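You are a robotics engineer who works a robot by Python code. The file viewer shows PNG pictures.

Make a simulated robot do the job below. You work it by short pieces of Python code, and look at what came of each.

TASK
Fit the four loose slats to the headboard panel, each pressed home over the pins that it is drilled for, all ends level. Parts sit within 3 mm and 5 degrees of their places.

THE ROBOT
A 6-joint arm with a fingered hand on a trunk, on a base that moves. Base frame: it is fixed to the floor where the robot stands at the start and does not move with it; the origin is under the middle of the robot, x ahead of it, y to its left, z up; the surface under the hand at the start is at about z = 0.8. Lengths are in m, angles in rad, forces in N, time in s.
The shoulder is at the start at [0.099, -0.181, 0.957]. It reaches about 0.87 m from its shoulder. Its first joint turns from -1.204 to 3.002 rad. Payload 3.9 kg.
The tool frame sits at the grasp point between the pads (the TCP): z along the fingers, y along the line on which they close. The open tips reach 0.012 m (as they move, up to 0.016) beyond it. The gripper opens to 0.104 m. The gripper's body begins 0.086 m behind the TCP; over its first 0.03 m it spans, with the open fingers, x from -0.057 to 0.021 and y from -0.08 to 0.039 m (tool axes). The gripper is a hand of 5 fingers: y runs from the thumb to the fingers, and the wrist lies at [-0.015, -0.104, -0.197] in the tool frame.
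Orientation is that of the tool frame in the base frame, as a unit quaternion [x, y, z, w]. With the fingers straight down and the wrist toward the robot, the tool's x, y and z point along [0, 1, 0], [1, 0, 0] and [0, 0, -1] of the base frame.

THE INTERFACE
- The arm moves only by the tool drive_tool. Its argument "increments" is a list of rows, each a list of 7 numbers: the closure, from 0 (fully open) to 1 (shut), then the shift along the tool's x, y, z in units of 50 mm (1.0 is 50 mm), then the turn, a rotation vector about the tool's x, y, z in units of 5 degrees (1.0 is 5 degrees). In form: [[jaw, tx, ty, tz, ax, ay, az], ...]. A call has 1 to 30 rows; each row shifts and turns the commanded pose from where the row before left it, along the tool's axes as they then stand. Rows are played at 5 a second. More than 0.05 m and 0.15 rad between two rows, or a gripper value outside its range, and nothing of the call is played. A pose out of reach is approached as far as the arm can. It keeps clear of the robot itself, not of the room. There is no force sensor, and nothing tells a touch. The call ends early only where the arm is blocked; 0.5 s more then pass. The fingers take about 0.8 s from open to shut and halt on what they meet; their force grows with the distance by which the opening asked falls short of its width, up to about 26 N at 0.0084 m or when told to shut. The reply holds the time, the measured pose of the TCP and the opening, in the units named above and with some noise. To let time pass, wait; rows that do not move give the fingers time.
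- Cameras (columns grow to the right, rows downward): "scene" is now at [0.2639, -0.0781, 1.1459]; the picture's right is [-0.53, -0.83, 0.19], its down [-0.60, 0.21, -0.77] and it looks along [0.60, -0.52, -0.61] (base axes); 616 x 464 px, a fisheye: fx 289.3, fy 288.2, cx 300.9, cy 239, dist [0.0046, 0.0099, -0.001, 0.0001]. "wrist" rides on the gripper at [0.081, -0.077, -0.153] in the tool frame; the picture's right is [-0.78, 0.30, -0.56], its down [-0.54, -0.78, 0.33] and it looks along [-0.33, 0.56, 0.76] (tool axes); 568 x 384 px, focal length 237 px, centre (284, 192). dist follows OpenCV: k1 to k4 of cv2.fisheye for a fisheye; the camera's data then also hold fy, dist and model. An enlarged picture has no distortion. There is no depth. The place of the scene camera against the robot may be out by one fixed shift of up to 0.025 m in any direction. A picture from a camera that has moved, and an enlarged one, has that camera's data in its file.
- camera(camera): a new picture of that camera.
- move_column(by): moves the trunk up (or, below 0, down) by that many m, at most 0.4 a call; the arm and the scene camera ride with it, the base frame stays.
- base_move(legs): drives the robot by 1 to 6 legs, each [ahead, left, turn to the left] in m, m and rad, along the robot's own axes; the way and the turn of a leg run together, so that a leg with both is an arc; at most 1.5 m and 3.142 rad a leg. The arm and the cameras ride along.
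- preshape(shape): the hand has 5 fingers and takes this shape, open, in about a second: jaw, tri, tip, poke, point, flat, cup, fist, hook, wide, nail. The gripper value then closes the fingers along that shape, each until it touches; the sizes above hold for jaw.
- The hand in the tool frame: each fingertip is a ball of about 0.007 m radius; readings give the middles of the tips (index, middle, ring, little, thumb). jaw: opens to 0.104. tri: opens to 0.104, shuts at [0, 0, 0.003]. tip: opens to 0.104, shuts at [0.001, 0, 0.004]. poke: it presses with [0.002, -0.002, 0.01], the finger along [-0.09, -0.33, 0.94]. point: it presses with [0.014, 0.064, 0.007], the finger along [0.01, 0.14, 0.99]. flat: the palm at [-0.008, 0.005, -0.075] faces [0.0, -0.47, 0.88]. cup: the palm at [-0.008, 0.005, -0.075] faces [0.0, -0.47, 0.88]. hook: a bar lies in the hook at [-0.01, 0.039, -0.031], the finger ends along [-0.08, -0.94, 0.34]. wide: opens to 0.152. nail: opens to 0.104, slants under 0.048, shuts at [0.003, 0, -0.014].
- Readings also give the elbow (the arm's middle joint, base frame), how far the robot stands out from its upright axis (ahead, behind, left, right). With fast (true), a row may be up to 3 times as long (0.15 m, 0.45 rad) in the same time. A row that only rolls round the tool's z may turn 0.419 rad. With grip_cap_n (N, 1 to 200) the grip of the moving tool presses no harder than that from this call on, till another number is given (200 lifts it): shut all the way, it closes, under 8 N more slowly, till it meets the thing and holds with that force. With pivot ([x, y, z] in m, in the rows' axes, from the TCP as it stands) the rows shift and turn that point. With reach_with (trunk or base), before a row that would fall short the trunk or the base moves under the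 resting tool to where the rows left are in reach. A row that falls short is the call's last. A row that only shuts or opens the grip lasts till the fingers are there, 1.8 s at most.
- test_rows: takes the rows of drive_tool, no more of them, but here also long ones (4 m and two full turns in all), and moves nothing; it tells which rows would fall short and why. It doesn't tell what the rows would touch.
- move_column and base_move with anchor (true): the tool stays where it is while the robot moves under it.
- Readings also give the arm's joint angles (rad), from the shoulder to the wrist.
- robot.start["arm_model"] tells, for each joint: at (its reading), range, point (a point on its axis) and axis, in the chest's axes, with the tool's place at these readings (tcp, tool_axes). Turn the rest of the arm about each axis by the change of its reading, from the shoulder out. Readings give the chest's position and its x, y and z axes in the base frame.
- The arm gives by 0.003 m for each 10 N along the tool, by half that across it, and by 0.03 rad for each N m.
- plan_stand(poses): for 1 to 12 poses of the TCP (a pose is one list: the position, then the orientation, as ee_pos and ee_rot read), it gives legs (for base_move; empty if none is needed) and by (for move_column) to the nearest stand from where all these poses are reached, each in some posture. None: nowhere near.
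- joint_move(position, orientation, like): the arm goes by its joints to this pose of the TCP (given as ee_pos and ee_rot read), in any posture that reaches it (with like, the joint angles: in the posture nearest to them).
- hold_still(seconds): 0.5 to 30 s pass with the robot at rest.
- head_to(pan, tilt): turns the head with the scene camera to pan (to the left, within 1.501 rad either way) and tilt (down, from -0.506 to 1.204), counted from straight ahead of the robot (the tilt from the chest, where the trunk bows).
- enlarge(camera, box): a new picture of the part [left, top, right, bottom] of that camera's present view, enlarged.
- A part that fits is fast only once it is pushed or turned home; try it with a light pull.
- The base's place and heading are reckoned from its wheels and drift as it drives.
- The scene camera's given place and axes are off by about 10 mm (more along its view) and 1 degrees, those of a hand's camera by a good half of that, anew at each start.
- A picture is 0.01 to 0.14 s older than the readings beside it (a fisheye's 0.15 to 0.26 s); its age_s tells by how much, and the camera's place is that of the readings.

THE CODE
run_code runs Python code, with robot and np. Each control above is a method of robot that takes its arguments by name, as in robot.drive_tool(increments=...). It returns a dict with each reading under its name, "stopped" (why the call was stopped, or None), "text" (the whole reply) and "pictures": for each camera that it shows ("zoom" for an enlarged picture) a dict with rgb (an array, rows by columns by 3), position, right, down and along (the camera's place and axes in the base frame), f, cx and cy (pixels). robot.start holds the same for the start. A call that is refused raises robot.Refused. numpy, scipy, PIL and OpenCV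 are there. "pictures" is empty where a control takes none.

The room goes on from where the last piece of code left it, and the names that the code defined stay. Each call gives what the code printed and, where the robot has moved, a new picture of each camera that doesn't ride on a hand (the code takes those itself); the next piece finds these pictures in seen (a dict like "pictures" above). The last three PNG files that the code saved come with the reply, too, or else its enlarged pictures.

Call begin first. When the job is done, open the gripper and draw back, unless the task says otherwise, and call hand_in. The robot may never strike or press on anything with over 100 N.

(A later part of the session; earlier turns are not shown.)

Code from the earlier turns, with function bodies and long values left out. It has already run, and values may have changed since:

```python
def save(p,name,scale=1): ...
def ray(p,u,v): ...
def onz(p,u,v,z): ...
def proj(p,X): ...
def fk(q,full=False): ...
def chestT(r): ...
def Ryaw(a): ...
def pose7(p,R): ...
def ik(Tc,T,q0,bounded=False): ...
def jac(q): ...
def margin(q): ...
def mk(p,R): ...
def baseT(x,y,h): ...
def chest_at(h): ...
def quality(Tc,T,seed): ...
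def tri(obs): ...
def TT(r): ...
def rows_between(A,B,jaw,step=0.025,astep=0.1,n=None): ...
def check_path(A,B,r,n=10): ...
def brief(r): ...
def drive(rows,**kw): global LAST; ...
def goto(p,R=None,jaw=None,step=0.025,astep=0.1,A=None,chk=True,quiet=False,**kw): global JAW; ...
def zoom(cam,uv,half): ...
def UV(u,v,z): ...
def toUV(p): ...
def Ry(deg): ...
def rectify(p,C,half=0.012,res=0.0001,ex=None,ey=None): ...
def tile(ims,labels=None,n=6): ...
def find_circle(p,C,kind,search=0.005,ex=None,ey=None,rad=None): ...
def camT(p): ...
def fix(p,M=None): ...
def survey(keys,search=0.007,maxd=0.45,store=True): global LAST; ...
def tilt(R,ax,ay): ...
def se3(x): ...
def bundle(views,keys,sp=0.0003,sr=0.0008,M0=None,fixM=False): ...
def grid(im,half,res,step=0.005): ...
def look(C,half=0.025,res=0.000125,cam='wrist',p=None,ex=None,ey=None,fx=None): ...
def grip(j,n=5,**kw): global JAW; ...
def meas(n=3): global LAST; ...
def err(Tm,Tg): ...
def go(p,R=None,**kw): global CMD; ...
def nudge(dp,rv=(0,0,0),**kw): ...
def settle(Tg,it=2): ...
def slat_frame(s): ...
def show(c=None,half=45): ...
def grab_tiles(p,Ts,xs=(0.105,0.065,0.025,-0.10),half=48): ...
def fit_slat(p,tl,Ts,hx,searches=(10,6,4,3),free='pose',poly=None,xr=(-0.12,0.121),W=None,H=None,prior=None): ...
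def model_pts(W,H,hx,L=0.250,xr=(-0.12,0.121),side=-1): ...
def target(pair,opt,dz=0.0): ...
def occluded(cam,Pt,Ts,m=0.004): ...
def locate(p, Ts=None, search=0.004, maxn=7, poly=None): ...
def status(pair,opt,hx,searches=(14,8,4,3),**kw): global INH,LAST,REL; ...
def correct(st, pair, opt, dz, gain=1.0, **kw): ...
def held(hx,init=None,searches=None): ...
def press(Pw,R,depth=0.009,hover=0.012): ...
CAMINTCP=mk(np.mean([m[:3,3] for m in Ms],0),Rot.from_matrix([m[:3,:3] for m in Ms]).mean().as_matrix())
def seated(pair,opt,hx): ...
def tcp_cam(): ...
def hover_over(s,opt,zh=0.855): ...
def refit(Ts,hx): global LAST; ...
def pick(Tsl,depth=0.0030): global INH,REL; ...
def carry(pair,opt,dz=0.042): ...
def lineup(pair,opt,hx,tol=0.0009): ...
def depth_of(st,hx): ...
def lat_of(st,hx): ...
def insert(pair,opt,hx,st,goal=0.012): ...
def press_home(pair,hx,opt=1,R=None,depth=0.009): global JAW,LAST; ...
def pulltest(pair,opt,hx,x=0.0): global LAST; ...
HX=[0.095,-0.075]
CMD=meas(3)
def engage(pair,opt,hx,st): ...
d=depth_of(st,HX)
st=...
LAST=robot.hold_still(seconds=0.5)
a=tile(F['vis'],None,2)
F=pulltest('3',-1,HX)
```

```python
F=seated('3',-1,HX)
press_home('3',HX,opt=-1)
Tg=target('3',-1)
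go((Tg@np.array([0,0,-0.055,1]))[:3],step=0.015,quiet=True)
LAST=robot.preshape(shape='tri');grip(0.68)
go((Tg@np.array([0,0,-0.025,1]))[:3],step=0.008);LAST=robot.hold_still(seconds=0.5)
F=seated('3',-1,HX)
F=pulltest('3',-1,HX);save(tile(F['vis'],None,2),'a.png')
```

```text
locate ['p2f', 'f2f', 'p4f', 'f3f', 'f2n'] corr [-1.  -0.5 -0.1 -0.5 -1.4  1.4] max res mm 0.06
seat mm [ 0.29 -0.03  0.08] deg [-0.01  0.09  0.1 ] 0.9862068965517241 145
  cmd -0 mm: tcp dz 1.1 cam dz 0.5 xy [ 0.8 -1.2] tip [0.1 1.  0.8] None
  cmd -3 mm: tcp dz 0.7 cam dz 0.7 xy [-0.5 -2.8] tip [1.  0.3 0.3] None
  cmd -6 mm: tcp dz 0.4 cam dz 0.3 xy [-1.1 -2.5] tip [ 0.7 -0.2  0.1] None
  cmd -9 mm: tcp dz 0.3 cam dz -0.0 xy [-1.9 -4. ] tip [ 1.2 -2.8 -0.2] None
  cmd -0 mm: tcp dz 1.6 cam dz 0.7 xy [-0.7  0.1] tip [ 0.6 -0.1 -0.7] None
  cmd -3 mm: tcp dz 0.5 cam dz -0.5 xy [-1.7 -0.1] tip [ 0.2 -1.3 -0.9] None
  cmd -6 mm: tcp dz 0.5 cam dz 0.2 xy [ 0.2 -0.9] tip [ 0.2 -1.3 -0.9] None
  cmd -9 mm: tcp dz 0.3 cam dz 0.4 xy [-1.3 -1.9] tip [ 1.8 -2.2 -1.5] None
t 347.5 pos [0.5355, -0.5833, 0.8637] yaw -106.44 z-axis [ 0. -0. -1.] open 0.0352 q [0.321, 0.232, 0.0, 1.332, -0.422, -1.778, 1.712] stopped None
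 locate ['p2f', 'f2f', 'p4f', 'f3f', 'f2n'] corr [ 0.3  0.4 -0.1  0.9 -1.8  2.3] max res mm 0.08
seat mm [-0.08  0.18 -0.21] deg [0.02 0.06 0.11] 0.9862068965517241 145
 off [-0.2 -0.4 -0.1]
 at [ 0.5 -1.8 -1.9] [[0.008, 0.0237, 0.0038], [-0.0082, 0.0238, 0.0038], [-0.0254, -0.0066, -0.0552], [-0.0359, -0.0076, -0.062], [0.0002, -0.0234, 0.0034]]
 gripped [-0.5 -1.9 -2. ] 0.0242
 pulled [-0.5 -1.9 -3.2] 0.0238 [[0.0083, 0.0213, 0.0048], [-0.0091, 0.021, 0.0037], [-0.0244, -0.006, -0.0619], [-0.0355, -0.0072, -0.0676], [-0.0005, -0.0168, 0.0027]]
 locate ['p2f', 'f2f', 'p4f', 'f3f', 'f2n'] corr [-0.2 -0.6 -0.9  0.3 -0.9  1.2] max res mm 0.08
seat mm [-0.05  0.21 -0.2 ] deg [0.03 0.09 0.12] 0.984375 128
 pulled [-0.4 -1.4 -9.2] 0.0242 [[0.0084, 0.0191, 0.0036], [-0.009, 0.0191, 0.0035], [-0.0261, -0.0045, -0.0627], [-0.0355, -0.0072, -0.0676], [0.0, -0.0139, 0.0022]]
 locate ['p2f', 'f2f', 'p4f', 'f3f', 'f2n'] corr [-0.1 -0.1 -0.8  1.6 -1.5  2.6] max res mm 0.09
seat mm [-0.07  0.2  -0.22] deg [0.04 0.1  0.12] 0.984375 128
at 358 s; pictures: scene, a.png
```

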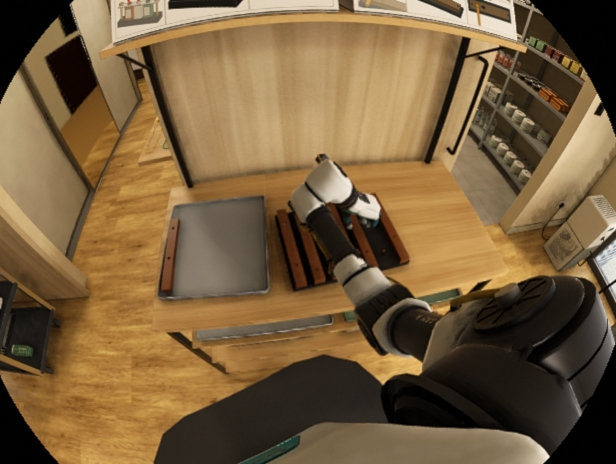

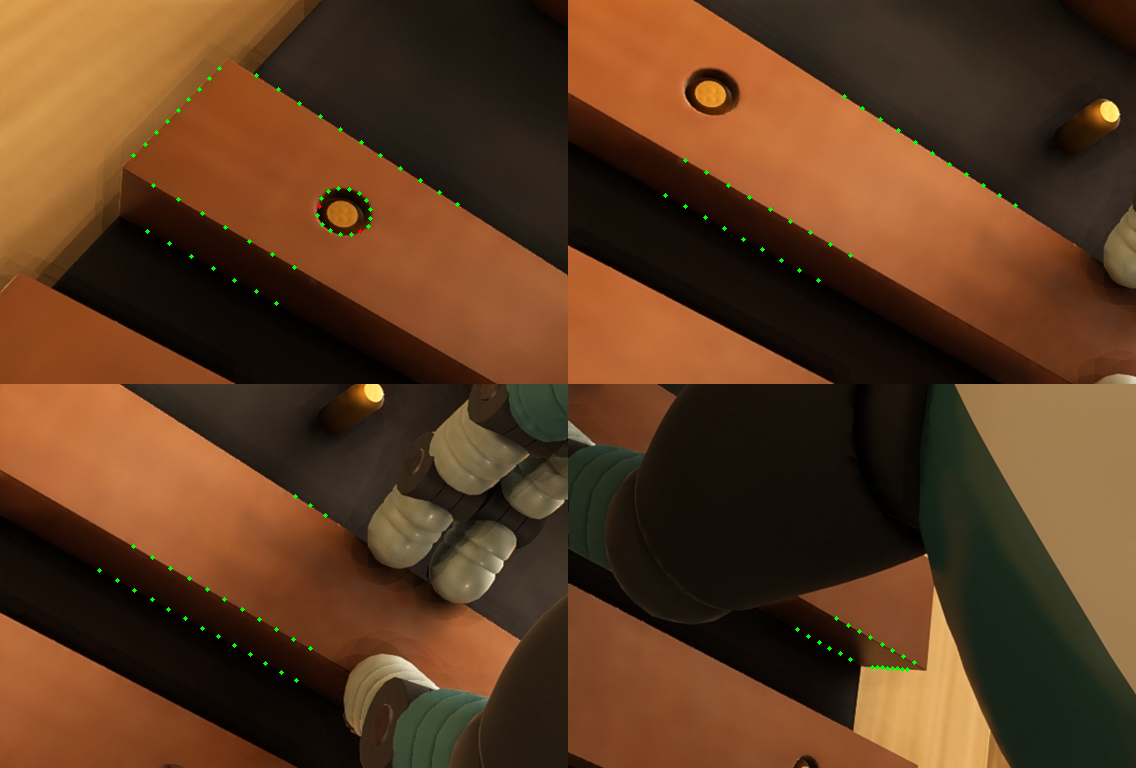

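```python
go(np.r_[CMD[:2,3],0.90],step=0.01,quiet=True)
go(UV(0.72,-0.34,0.90),Ry(-40),quiet=True);go(UV(0.72,-0.30,0.92),Ry(20),quiet=True);go(UV(0.72,-0.15,0.93),Ry(80))
c,h=slat_frame('1');Tc0=chestT(LAST)
for sh in (0,0.08,0.15):
    for dh in (0,-0.06,-0.12):
        Tc=baseT(0.1096,-0.1527,0.005)@chest_at(0.34+dh) if dh<-0.07 else Tc0.copy()
        if dh>-0.07: Tc[2,3]+=dh
        Tc[:3,3]+=sh*np.array([0.39,0.921,0])
        print(sh,dh,['%.2f/%.3f'%(lambda o:(o[0],o[2]))(quality(Tc,mk([c[0],c[1],z],Ryaw(h+np.pi/2)),LAST['joint angles'])) for z in (0.815,0.86,0.91)])
pw=fix(robot.camera(camera='wrist')['pictures']['wrist'])
ps=robot.camera(camera='scene')['pictures']['scene'];save(zoom('scene',proj(ps,c),55),'b.png')
```

```text
t 367.3 pos [0.6483, -0.3445, 0.9299] yaw 63.51 z-axis [ 0.  0. -1.] open 0.0327 q [0.536, 0.157, 0.0, 1.468, 0.721, -1.669, -0.967] stopped None
0 0 ['-9.00/0.000', '-9.00/0.000', '-9.00/0.000']
0 -0.06 ['-9.00/0.000', '-9.00/0.000', '0.10/0.003']
0 -0.12 ['-9.00/0.000', '0.08/0.022', '0.07/0.045']
0.08 0 ['-9.00/0.000', '0.21/0.024', '0.20/0.061']
0.08 -0.06 ['0.21/0.040', '0.20/0.065', '0.18/0.081']
0.08 -0.12 ['0.18/0.073', '0.16/0.085', '0.15/0.094']
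0.15 0 ['0.32/0.042', '0.31/0.072', '0.30/0.091']
0.15 -0.06 ['0.31/0.079', '0.30/0.094', '0.29/0.106']
0.15 -0.12 ['0.28/0.100', '0.28/0.109', '0.22/0.116']
at 367 s; pictures: scene, b.png
```

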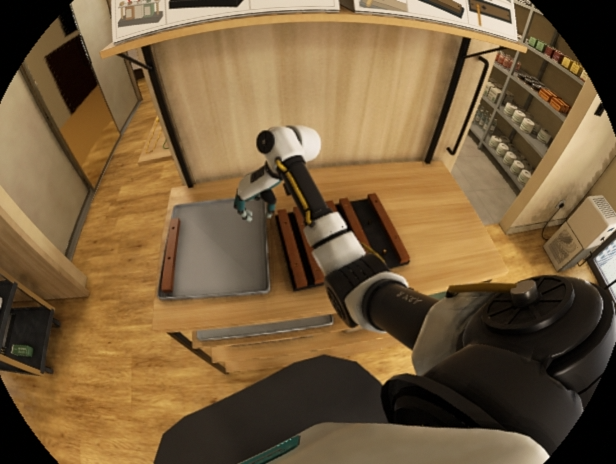

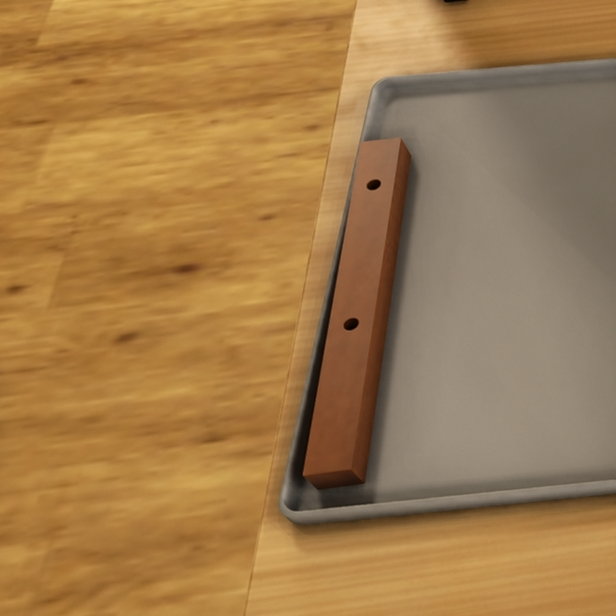

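```python
print('cart wheel',onz(ps,50,373,0),'wall foot',onz(ps,88,297,0),'bench leg',onz(ps,224,370,0))
d=min(np.linalg.norm(onz(ps,*uv,0)[:2]-[0.174,0.004]) for uv in [(50,373),(88,297)]);print(d)
assert d>0.5
LAST=robot.move_column(by=-0.06,anchor=True)
LAST=robot.base_move(legs=[[0.063,0.157,0.0]]);print(LAST['text'])
CMD=meas(3)
Ts=hover_over('1',1,zh=0.87);HX=[0.025,-0.085]
F=refit(Ts,HX);save(tile(F['vis'],None,2),'a.png');save(F['p'],'b.png',2)
```

```text
cart wheel [1.0211 1.1444 0.    ] wall foot [ 1.4213  0.7118 -0.    ] bench leg [0.5881 0.015  0.    ]
1.4206335155782412
time: 371.1
ee_pos: [0.7125, -0.1821, 0.93]
ee_rot: [0.228, 0.974, 0.0, 0.001]
opening: 0.0327
shape: tri
fingertips: [[0.0087, 0.0237, 0.0037], [-0.009, 0.0225, 0.0041], [-0.0256, -0.007, -0.0551], [-0.0369, -0.0082, -0.0619], [-0.0008, -0.0258, 0.0024]]
joint angles: [0.593, 0.176, 0.0, 1.6, 0.759, -1.799, -0.853]
elbow: [0.3899, -0.2272, 1.0108]
trunk travel left (down, up): [-0.371, 0.086]
robot x, y, heading: [0.1764, 0.0112, 0.008]
stands out: [0.605, 0.3, 0.285, 0.348]
chest position: [0.1501, 0.0105, 1.2673]
chest axes: [[0.9997, 0.0078, -0.0223], [-0.0077, 1.0, 0.0021], [0.0224, -0.0019, 0.9997]]
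head pan, tilt: [-0.548, 0.948]
margin 0.23940813856390886 0.08901880888145627 [ 0.6841 -0.0507  0.      1.0806  0.5489 -1.4721 -1.1375]
t 376.0 pos [0.7526, -0.0886, 0.8715] yaw 67.85 z-axis [-0.004  0.003 -1.   ] open 0.042 q [0.693, -0.063, 0.0, 1.244, 0.532, -1.616, -1.038] stopped None
refit mm [ 0.93  1.35 -1.37] deg [-0.18  0.04  0.02] 0.9448275862068966 145 top z 0.8239038596078718
at 376 s; pictures: scene, a.png, b.png
```

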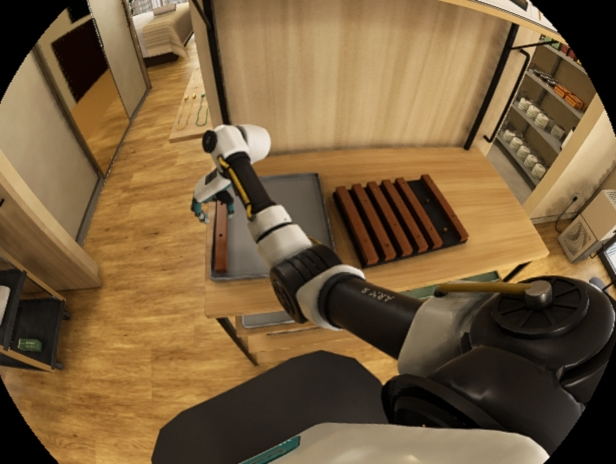

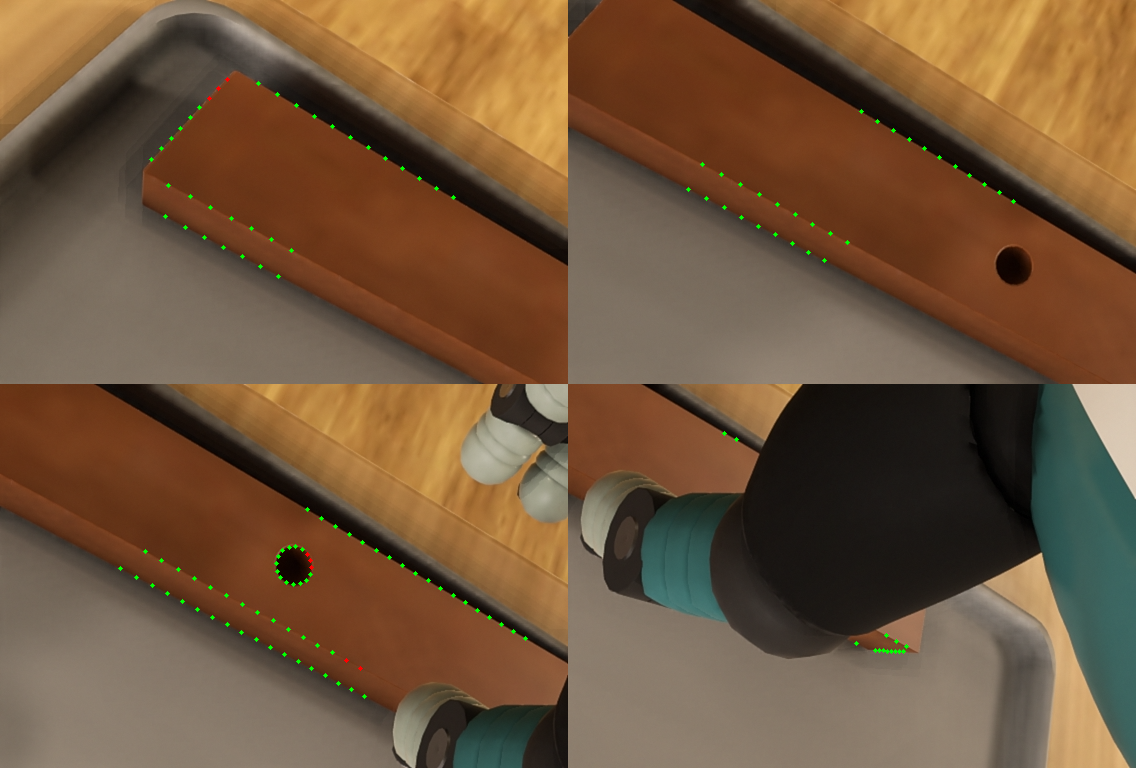

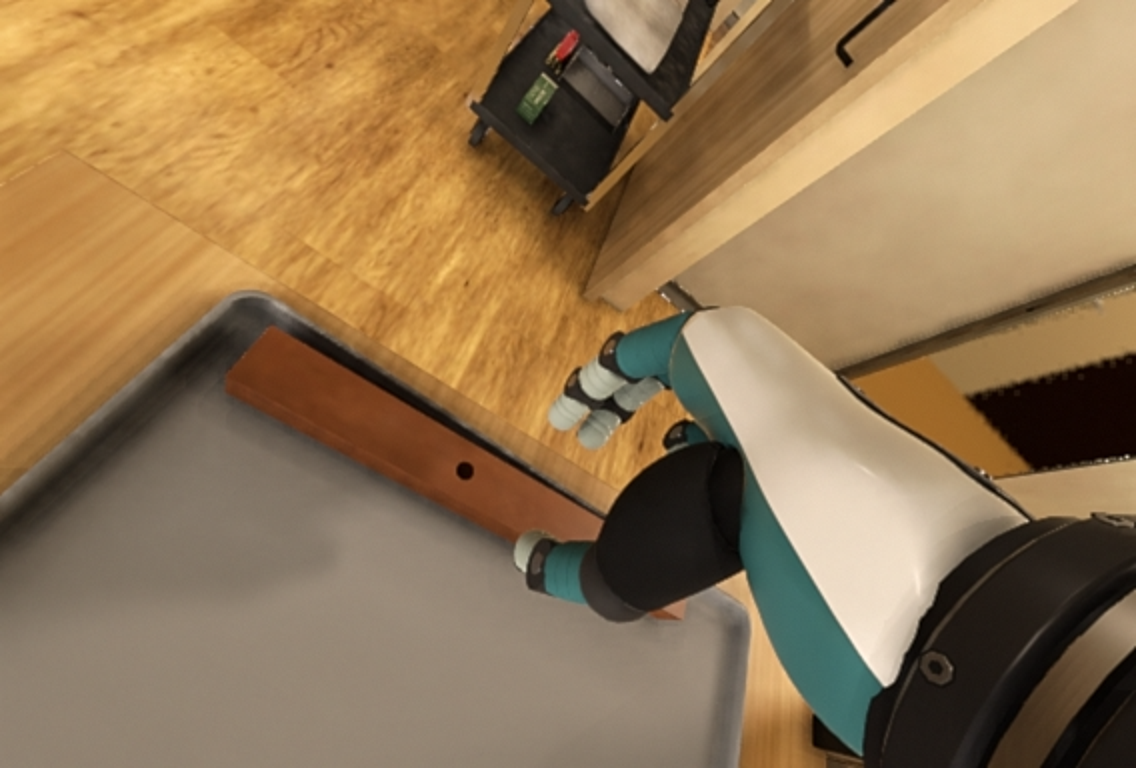

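```python
Tsl=F['T'].copy();ex=-Tsl[:3,0];ey=Tsl[:3,1]
C=(Tsl@np.array([0.04,0.0135,0,1]))[:3]
ims=[];cams=[]
p=F['p'];ims.append(look(C,res=0.0001,half=0.025,p=p,ex=ex,ey=ey));cams.append((np.linalg.inv(Tsl)@np.r_[p['position'],1])[:3])
go(CMD[:3,3]+0.09*ey+[0,0,0.02],step=0.015);LAST=robot.hold_still(seconds=0.5)
p=fix(robot.camera(camera='wrist')['pictures']['wrist']);ims.append(look(C,res=0.0001,half=0.025,p=p,ex=ex,ey=ey));cams.append((np.linalg.inv(Tsl)@np.r_[p['position'],1])[:3])
print(cams);save(tile(ims,None,2),'a.png');save(p,'b.png',1.5)
```

```text
t 378.4 pos [0.7862, -0.0056, 0.8908] yaw 67.85 z-axis [-0.004  0.003 -1.   ] open 0.042 q [0.846, -0.215, 0.0, 1.005, 0.405, -1.499, -1.004] stopped None
[array([ 0.0847, -0.0762, -0.206 ]), array([ 0.0831,  0.0135, -0.2256])]
at 379 s; pictures: scene, a.png, b.png
```

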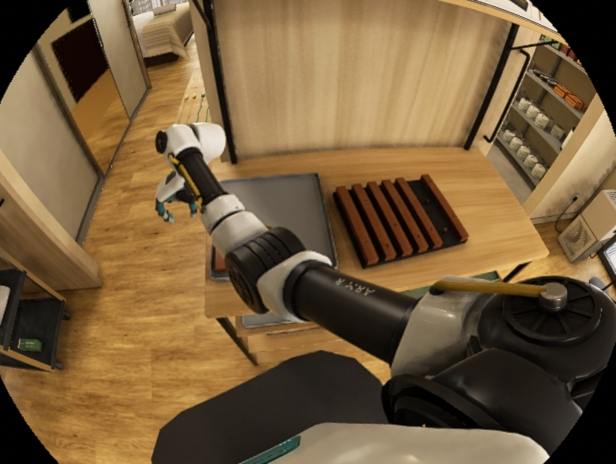

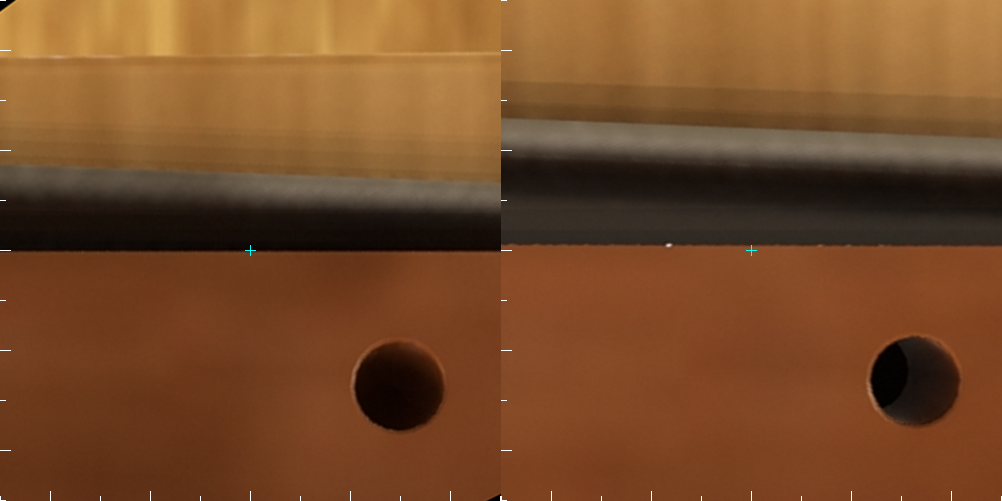

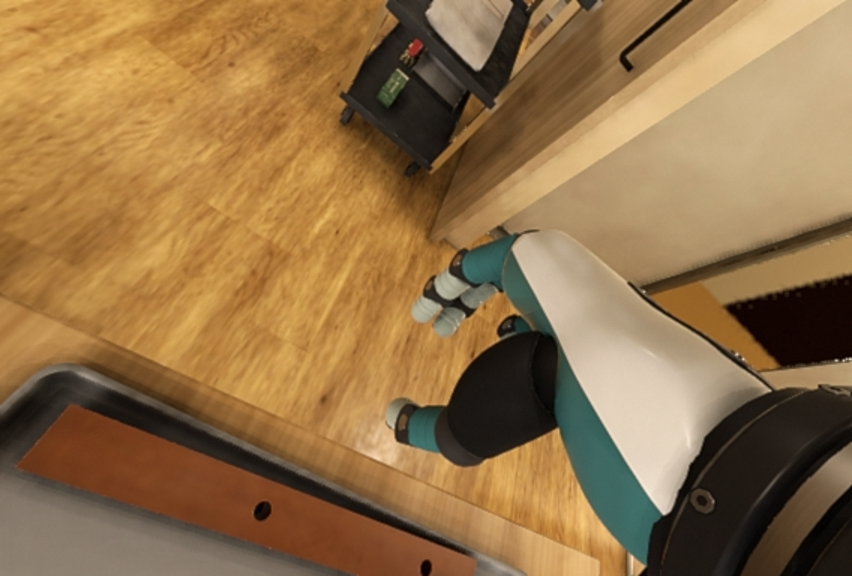

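```python
R=Ryaw(np.arctan2(Tsl[1,1],Tsl[0,1]))
go(Tsl[:3,3]+[0,0,0.045],R,step=0.015,quiet=True);grip(0.65)
go(Tsl[:3,3]+[0,0,0.02],R,step=0.008,quiet=True)
F=refit(Tsl,HX);Tsl=F['T'].copy()
c=tcp_cam();print((np.linalg.inv(Tsl)@c)[:3,3]*1000)
d=Tsl[:3,3]+[0,0,0.009]-c[:3,3];nudge(d,step=0.003,quiet=True)
c=tcp_cam();print((np.linalg.inv(Tsl)@c)[:3,3]*1000)
d=Tsl[:3,3]+[0,0,0.0028]-c[:3,3];nudge(d*[0.5,0.5,1],step=0.0015,quiet=True)
c=tcp_cam();print((np.linalg.inv(Tsl)@c)[:3,3]*1000,LAST['fingertips'])
grip(1.0,5,grip_cap_n=4);c=tcp_cam();print((np.linalg.inv(Tsl)@c)[:3,3]*1000,LAST['opening'],LAST['fingertips'])
save(zoom('wrist',(285,235),60),'a.png')
ps=robot.camera(camera='scene')['pictures']['scene'];save(zoom('scene',proj(ps,np.array(LAST['ee_pos'])),35),'b.png')
```

```text
refit mm [0.78 0.84 0.67] deg [-0.02 -0.05 -0.01] 0.9496402877697842 139 top z 0.8232354345057623
[ -0.082   -0.3398 -21.6597]
[-0.4746  0.1179 -7.8317]
[ 0.4155  0.6849 -6.1012] [[0.0082, 0.0253, 0.0024], [-0.009, 0.0242, 0.0023], [-0.0249, -0.0071, -0.0566], [-0.0356, -0.0075, -0.0617], [-0.0014, -0.0264, 0.0029]]
[ 0.712   1.0916 -6.4023] 0.0251 [[0.0092, 0.0219, 0.0045], [-0.0091, 0.0205, 0.004], [-0.025, -0.0056, -0.0609], [-0.036, -0.0069, -0.067], [0.0003, -0.0192, 0.004]]
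at 388 s; pictures: scene, a.png, b.png
```

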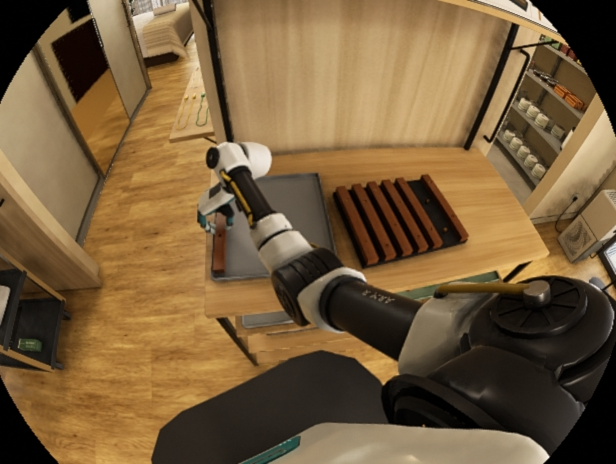

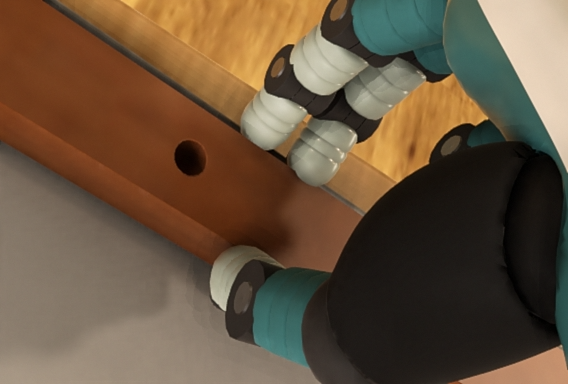

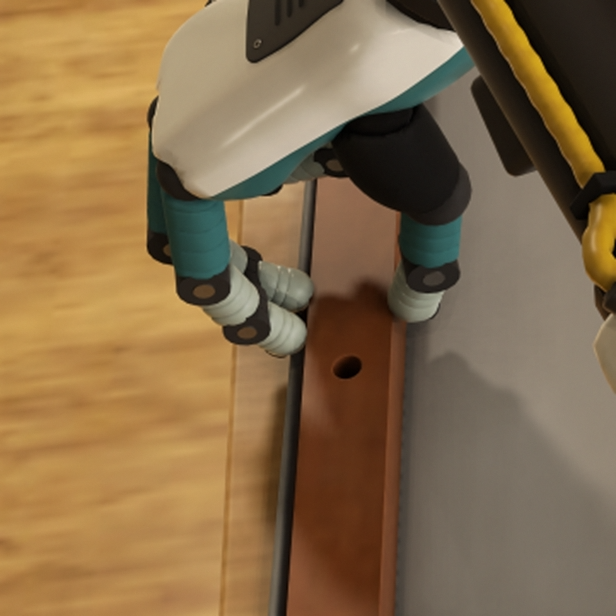

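```python
ps0=zoom('scene',proj(ps,Tsl[:3,3]),70)
nudge([0,0,0.003],step=0.001,quiet=True);c=tcp_cam();print((np.linalg.inv(Tsl)@c)[:3,3]*1000,LAST['opening'],LAST['fingertips'])
nudge(-0.012*Tsl[:3,1]*[1,1,0],step=0.0015,quiet=True);c=tcp_cam();print((np.linalg.inv(Tsl)@c)[:3,3]*1000,LAST['opening'],LAST['fingertips'])
F=refit(Tsl@mk([0,-0.01,0],np.eye(3)),HX)
save(zoom('wrist',(285,235),60),'a.png')
save(np.hstack([ps0['rgb'],zoom('scene',proj(ps,Tsl[:3,3]),70)['rgb']]),'b.png')
```

```text
[ 0.5329  0.5104 -4.899 ] 0.0242 [[0.0095, 0.0199, 0.0044], [-0.0079, 0.0187, 0.0041], [-0.0252, -0.0051, -0.062], [-0.0358, -0.0054, -0.0679], [0.0003, -0.0192, 0.004]]
[ -1.3341 -11.3448  -5.5581] 0.0242 [[0.0095, 0.0199, 0.0044], [-0.0079, 0.0187, 0.0041], [-0.0252, -0.0051, -0.062], [-0.0358, -0.0054, -0.0679], [0.0003, -0.0192, 0.004]]
refit mm [-1.69 -1.15 -0.76] deg [-0.53  0.12  1.46] 0.927007299270073 137 top z 0.8239602909644971
at 391 s; pictures: scene, a.png, b.png
```

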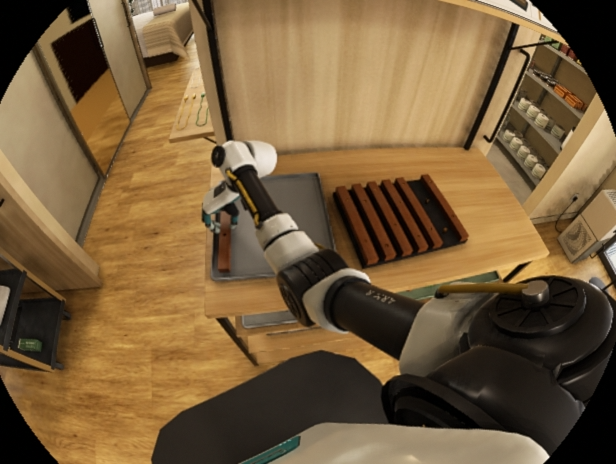

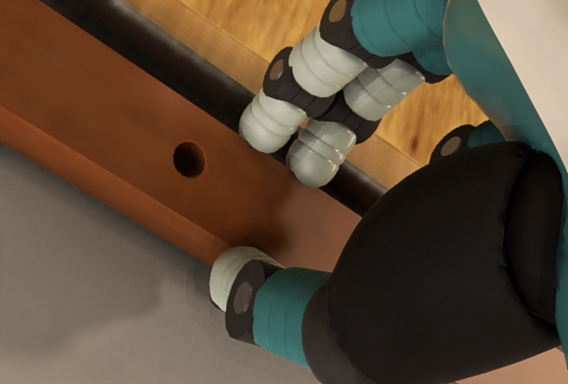

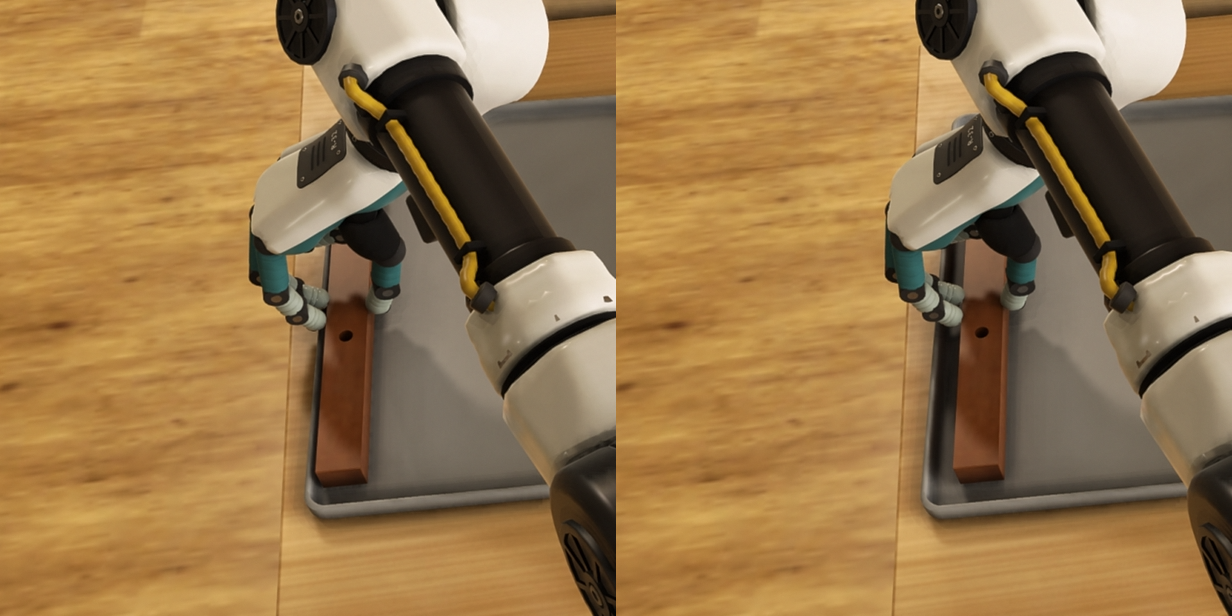

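```python
nudge(-0.028*Tsl[:3,1]*[1,1,0],step=0.002,quiet=True)
grip(0.58,4,grip_cap_n=200)
nudge([0,0,0.018],step=0.005,quiet=True)
F=refit(Tsl@mk([-0.001,-0.039,0],np.eye(3)),HX);Tsl=F['T'].copy()
save(F['p'],'a.png',1.5)
save(np.hstack([ps0['rgb'],zoom('scene',proj(ps,Tsl[:3,3]+0.039*Tsl[:3,1]),70)['rgb']]),'b.png')
```

```text
refit mm [ 1.42 -0.99  0.15] deg [0.22 0.09 1.49] 0.9790209790209791 143 top z 0.8229528449639939
at 398 s; pictures: scene, a.png, b.png
```

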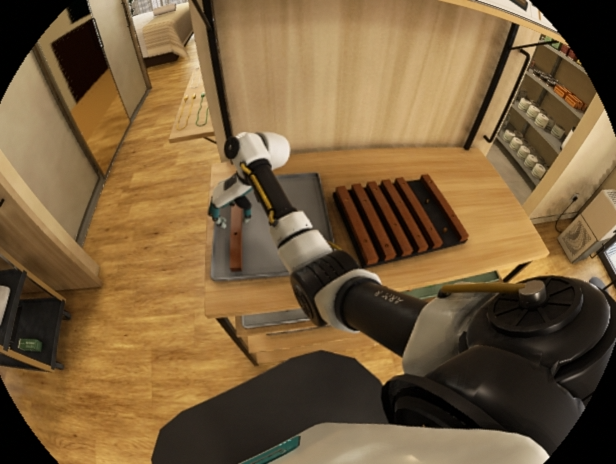

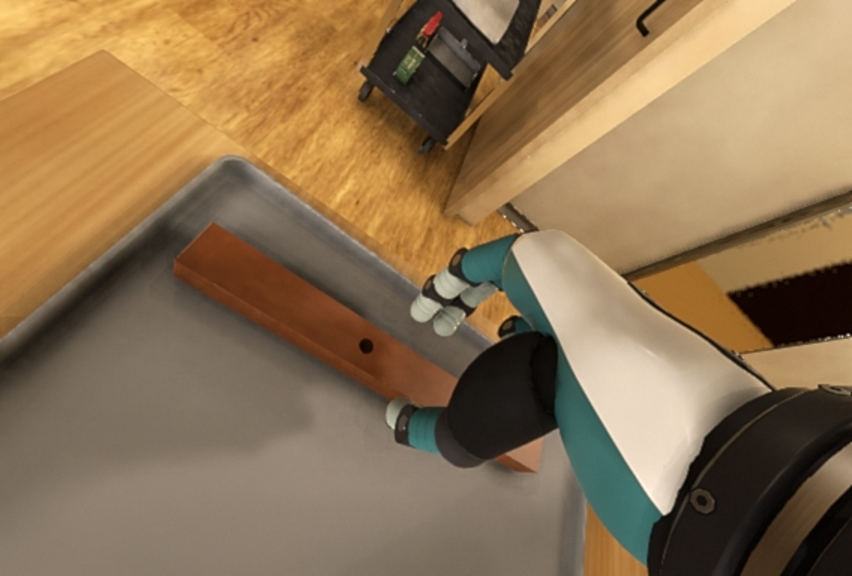

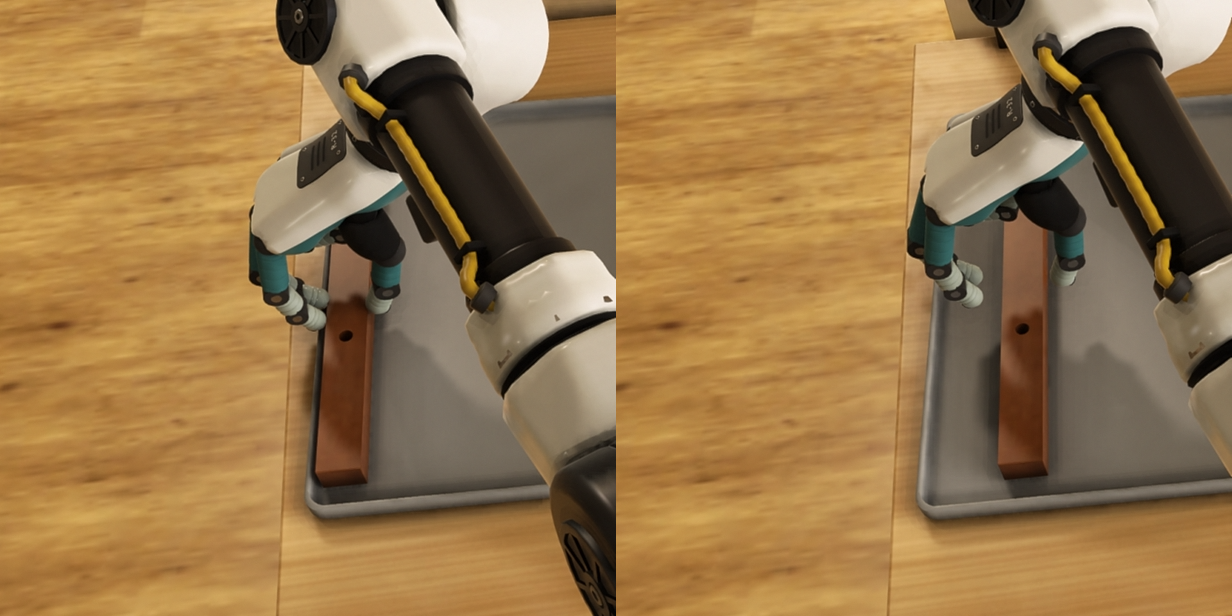

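```python
go(CMD[:3,3],Ryaw(np.arctan2(Tsl[1,1],Tsl[0,1])),quiet=True)
pick(Tsl,depth=0.003)
F=held(HX[:1]);REL=F['rel'];INH=CAMINTCP@REL
go(UV(0.72,-0.14,0.905),Ry(80),step=0.015,astep=0.05)
LAST=robot.base_move(legs=[[-0.070,-0.170,0.0]]);print(LAST['robot x, y, heading'],LAST['stopped'])
LAST=robot.move_column(by=0.06,anchor=True);brief(LAST)
CMD=meas(3)
F=held(HX[:1],REL);REL=F['rel'];INH=CAMINTCP@REL
Tcp,vis=locate(F['p'],F['T'],search=0.009)
print(Tcp@np.linalg.inv(F['cam']))
save(vis,'a.png');save(F['p'],'b.png',1.5)
```

```text
off [ 1.6 -1.3 12. ]
 at [-0.1  0.4  4.5] [[0.0084, 0.0288, 0.0043], [-0.0074, 0.0294, 0.0034], [-0.0254, -0.0069, -0.056], [-0.0371, -0.007, -0.0606], [0.0003, -0.0286, 0.0033]]
 open 0.0181 [[0.0097, 0.0153, 0.004], [-0.0085, 0.016, 0.0033], [-0.0252, -0.0041, -0.0646], [-0.0373, -0.0069, -0.07], [-0.0013, -0.0202, 0.0031]]
t 408.1 pos [0.7342, -0.1249, 0.8932] yaw 66.68 z-axis [ 0.002 -0.002 -1.   ] open 0.0176 q [0.634, 0.014, 0.0, 1.424, 0.602, -1.712, -0.977] stopped None
in hand mm [-1.14  0.41 -3.3 ] deg [ 0.96  0.64 -1.72] med 0.08 inl 0.94 n 125 tries 1 tips [  9.7  15.3   4.   -8.5  16.    3.3  -1.3 -20.2   3.1]
t 411.7 pos [0.6522, -0.3379, 0.9052] yaw 63.54 z-axis [-0.001  0.004 -1.   ] open 0.018 q [0.401, 0.661, 0.0, 1.606, 1.23, -1.627, -0.944] stopped None
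[0.1063, -0.1593, 0.008] None
t 415.8 pos [0.5843, -0.5082, 0.9051] yaw 63.65 z-axis [-0.001  0.004 -1.   ] open 0.0181 q [0.377, 0.578, 0.0, 1.452, 1.143, -1.562, -1.089] stopped None
in hand mm [-3.42 -4.2  -3.84] deg [ 0.3  -0.52 -5.04] med 0.08 inl 0.92 n 111 tries 11 tips [  9.1  13.5   3.5  -8.5  16.3   2.4  -2.  -20.8   3.1]
 locate ['p3n', 'f2n', 'f2f', 'p3f', 'f1n'] corr [-0.7 -1.1  0.3 -1.6 -0.3  0.2] max res mm 0.11
[[ 1.      0.0009  0.0005 -0.0006]
 [-0.0009  1.      0.0013  0.0003]
 [-0.0005 -0.0013  1.     -0.0008]
 [ 0.      0.      0.      1.    ]]
at 417 s; pictures: scene, a.png, b.png
```

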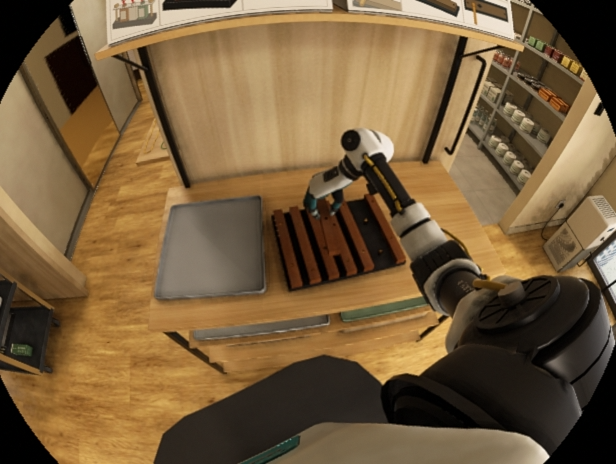

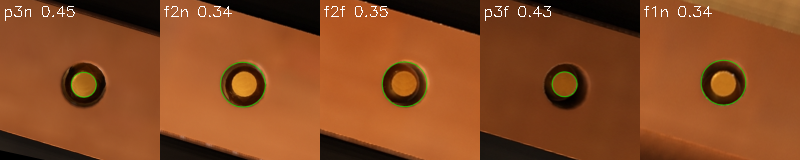

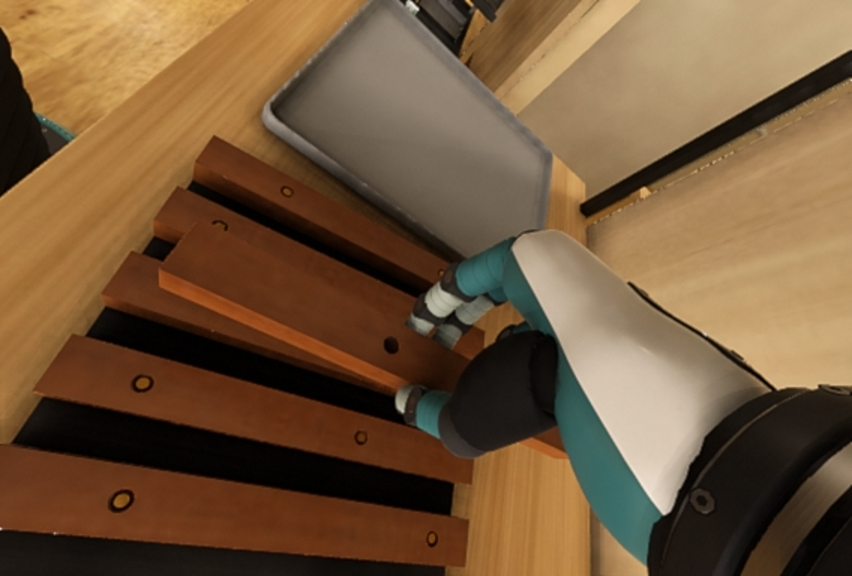

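```python
for yaw in (30,-20,-60,-90):
    go(UV(0.72,-0.36,0.90),Ry(yaw),step=0.015,astep=0.06)
F=held(HX[:1],REL);REL=F['rel'];INH=CAMINTCP@REL
assert F['inl']>0.85
carry('4',-1)
st=status('4',-1,HX)
save(st['vis'],'a.png');save(st['F']['p'],'b.png',1.5);save(tile(st['F']['vis'],None,2),'c.png')
```

```text
t 420.6 pos [0.5884, -0.547, 0.9005] yaw 13.65 z-axis [-0.002  0.004 -1.   ] open 0.0175 q [0.129, 0.607, 0.0, 1.695, 0.724, -1.161, -0.168] stopped None
t 424.0 pos [0.5888, -0.5472, 0.9005] yaw -36.51 z-axis [-0.     0.004 -1.   ] open 0.0169 q [0.169, 0.312, 0.0, 1.684, -0.08, -1.335, 0.674] stopped None
t 426.9 pos [0.5887, -0.5482, 0.8996] yaw -76.33 z-axis [-0.002 -0.    -1.   ] open 0.017 q [0.344, 0.15, 0.0, 1.443, -0.478, -1.595, 1.243] stopped None
t 429.1 pos [0.5893, -0.5464, 0.8999] yaw -106.68 z-axis [-0.007  0.005 -1.   ] open 0.0167 q [0.524, 0.115, 0.0, 1.166, -0.545, -1.82, 1.698] stopped None
in hand mm [-1.86  0.2  -4.74] deg [ 0.75  0.61 -0.37] med 0.12 inl 0.96 n 129 tries 4 tips [  8.6  14.6   4.3  -8.9  16.4   4.3   0.1 -20.    3.2]
t 433.2 pos [0.5221, -0.6341, 0.8784] yaw -106.43 z-axis [-0.016 -0.01  -1.   ] open 0.0167 q [0.318, 0.326, 0.0, 1.34, -0.347, -1.789, 1.681] stopped None
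in hand mm [-1.76 -2.12 -3.2 ] deg [0.9  0.33 0.38] med 0.15 inl 0.97 n 128 tries 1 tips [  8.4  14.2   3.6  -7.   15.8   3.8   0.6 -20.1   3.3]
 locate ['p3f', 'f2f', 'f3f', 'p3n'] corr [ 0.6 -0.2  0.  -0.5  0.6  1.1] max res mm 0.02
 hole x=0.025 bottom: along -0.67 across 1.41 mm, above pin top 23.4 mm
 hole x=-0.085 bottom: along -0.66 across 0.59 mm, above pin top 24.1 mm
 slat rot deg [ 0.08 -0.36  0.42] tcp [0.522, -0.6345, 0.8787] open 0.0169
at 434 s; pictures: scene, a.png, b.png, c.png
```

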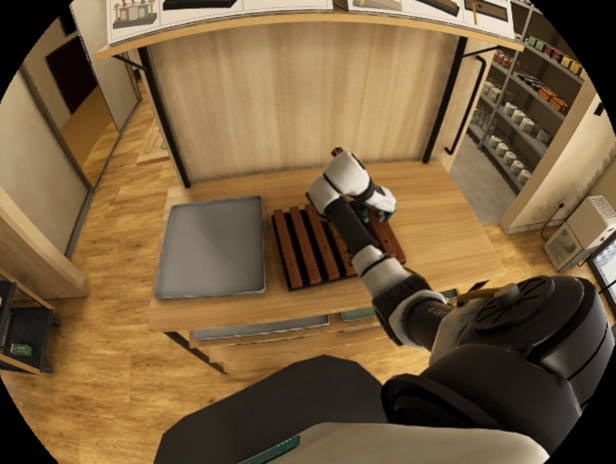

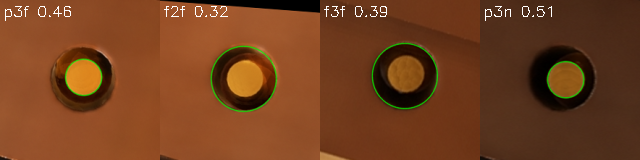

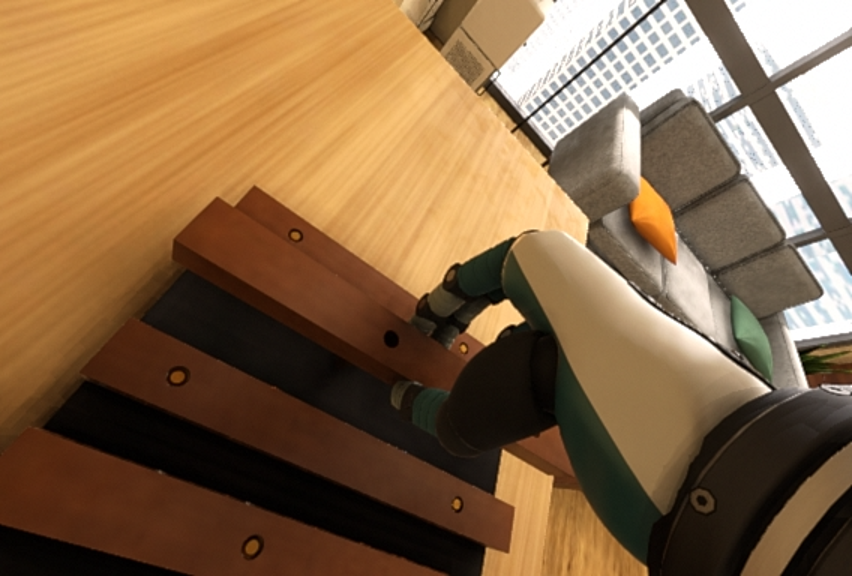

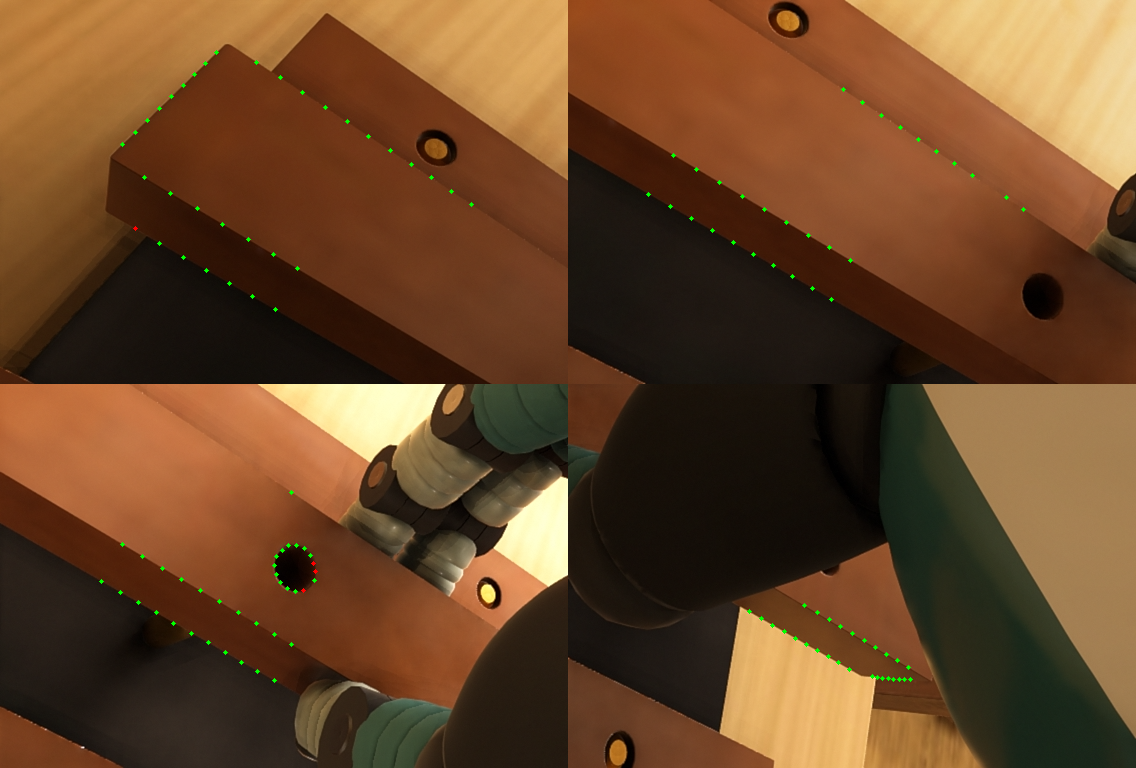

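```python
st=lineup('4',-1,HX)
correct(st,'4',-1,0.0218,gain=0.5,step=0.002,astep=0.02);st=status('4',-1,HX)
st=engage('4',-1,HX,st)
d=depth_of(st,HX)
if min(d)>0.001 and lat_of(st,HX)<0.0016: st=insert('4',-1,HX,st)
pw=show()
```

```text
in hand mm [-1.28 -2.39 -3.1 ] deg [ 0.74 -0.15  3.8 ] med 0.13 inl 0.97 n 133 tries 2 tips [  6.8  14.8   4.2  -7.   15.8   3.8   1.4 -19.8   2.3]
 locate ['p3f', 'f2f', 'p3n'] corr [ 0.6 -0.2  0.1 -0.5  0.5  1.2] max res mm 0.01
 hole x=0.025 bottom: along -0.37 across 2.67 mm, above pin top 23.1 mm
 hole x=-0.085 bottom: along -0.11 across -4.73 mm, above pin top 24.6 mm
 slat rot deg [-0.09 -0.81  3.86] tcp [0.522, -0.6345, 0.8788] open 0.0167
 correct mm [  0.5   1.  -12. ] mrad [ -2.5 -14.   67.4]
in hand mm [-3.18 -0.17 -3.93] deg [ 1.05 -0.18  0.23] med 0.16 inl 0.98 n 127 tries 4 tips [  6.8  14.8   4.2  -8.3  15.6   3.9  -0.4 -20.1   3.2]
 locate ['p3f', 'f2f', 'f3f', 'p3n'] corr [-0.3 -0.6 -0.4  0.9  0.7  1.5] max res mm 0.03
 hole x=0.025 bottom: along -2.02 across 0.02 mm, above pin top 10.6 mm
 hole x=-0.085 bottom: along -1.82 across 6.62 mm, above pin top 10.9 mm
 slat rot deg [ 0.26 -0.19 -3.44] tcp [0.5215, -0.6325, 0.8651] open 0.0167
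 correct mm [ 2.2  0.8 -6.2] mrad [ -5.3  -1.8 -60. ]
in hand mm [3.06 0.54 2.32] deg [-17.2   31.22 -10.43] med 0.10 inl 0.83 n 84 tries 14 tips [  9.   15.3   3.6  -9.3  16.7   4.3  -2.4 -19.4   2.5]
 locate ['p3f', 'f2f', 'f3f', 'p3n'] corr [ 0.  -1.7 -0.7  1.2  1.6  0.2] max res mm 0.02
 hole x=0.025 bottom: along 13.84 across 1.43 mm, above pin top 14.8 mm
 hole x=-0.085 bottom: along 32.04 across 29.86 mm, above pin top -38.7 mm
 slat rot deg [-18.14  31.81 -10.73] tcp [0.5239, -0.6331, 0.8585] open 0.0173
Traceback (most recent call last):
  File "code67", line 1, in <module>
    st=lineup('4',-1,HX)
  File "code47", line 8, in lineup
    if st['F']['inl']<0.85: raise Exception('poor fit')
                            ^^^^^^^^^^^^^^^^^^^^^^^^^^^
Exception: poor fit
at 438 s; pictures: scene, 1291_zoom.png, 1292_zoom.png, 1293_zoom.png
```

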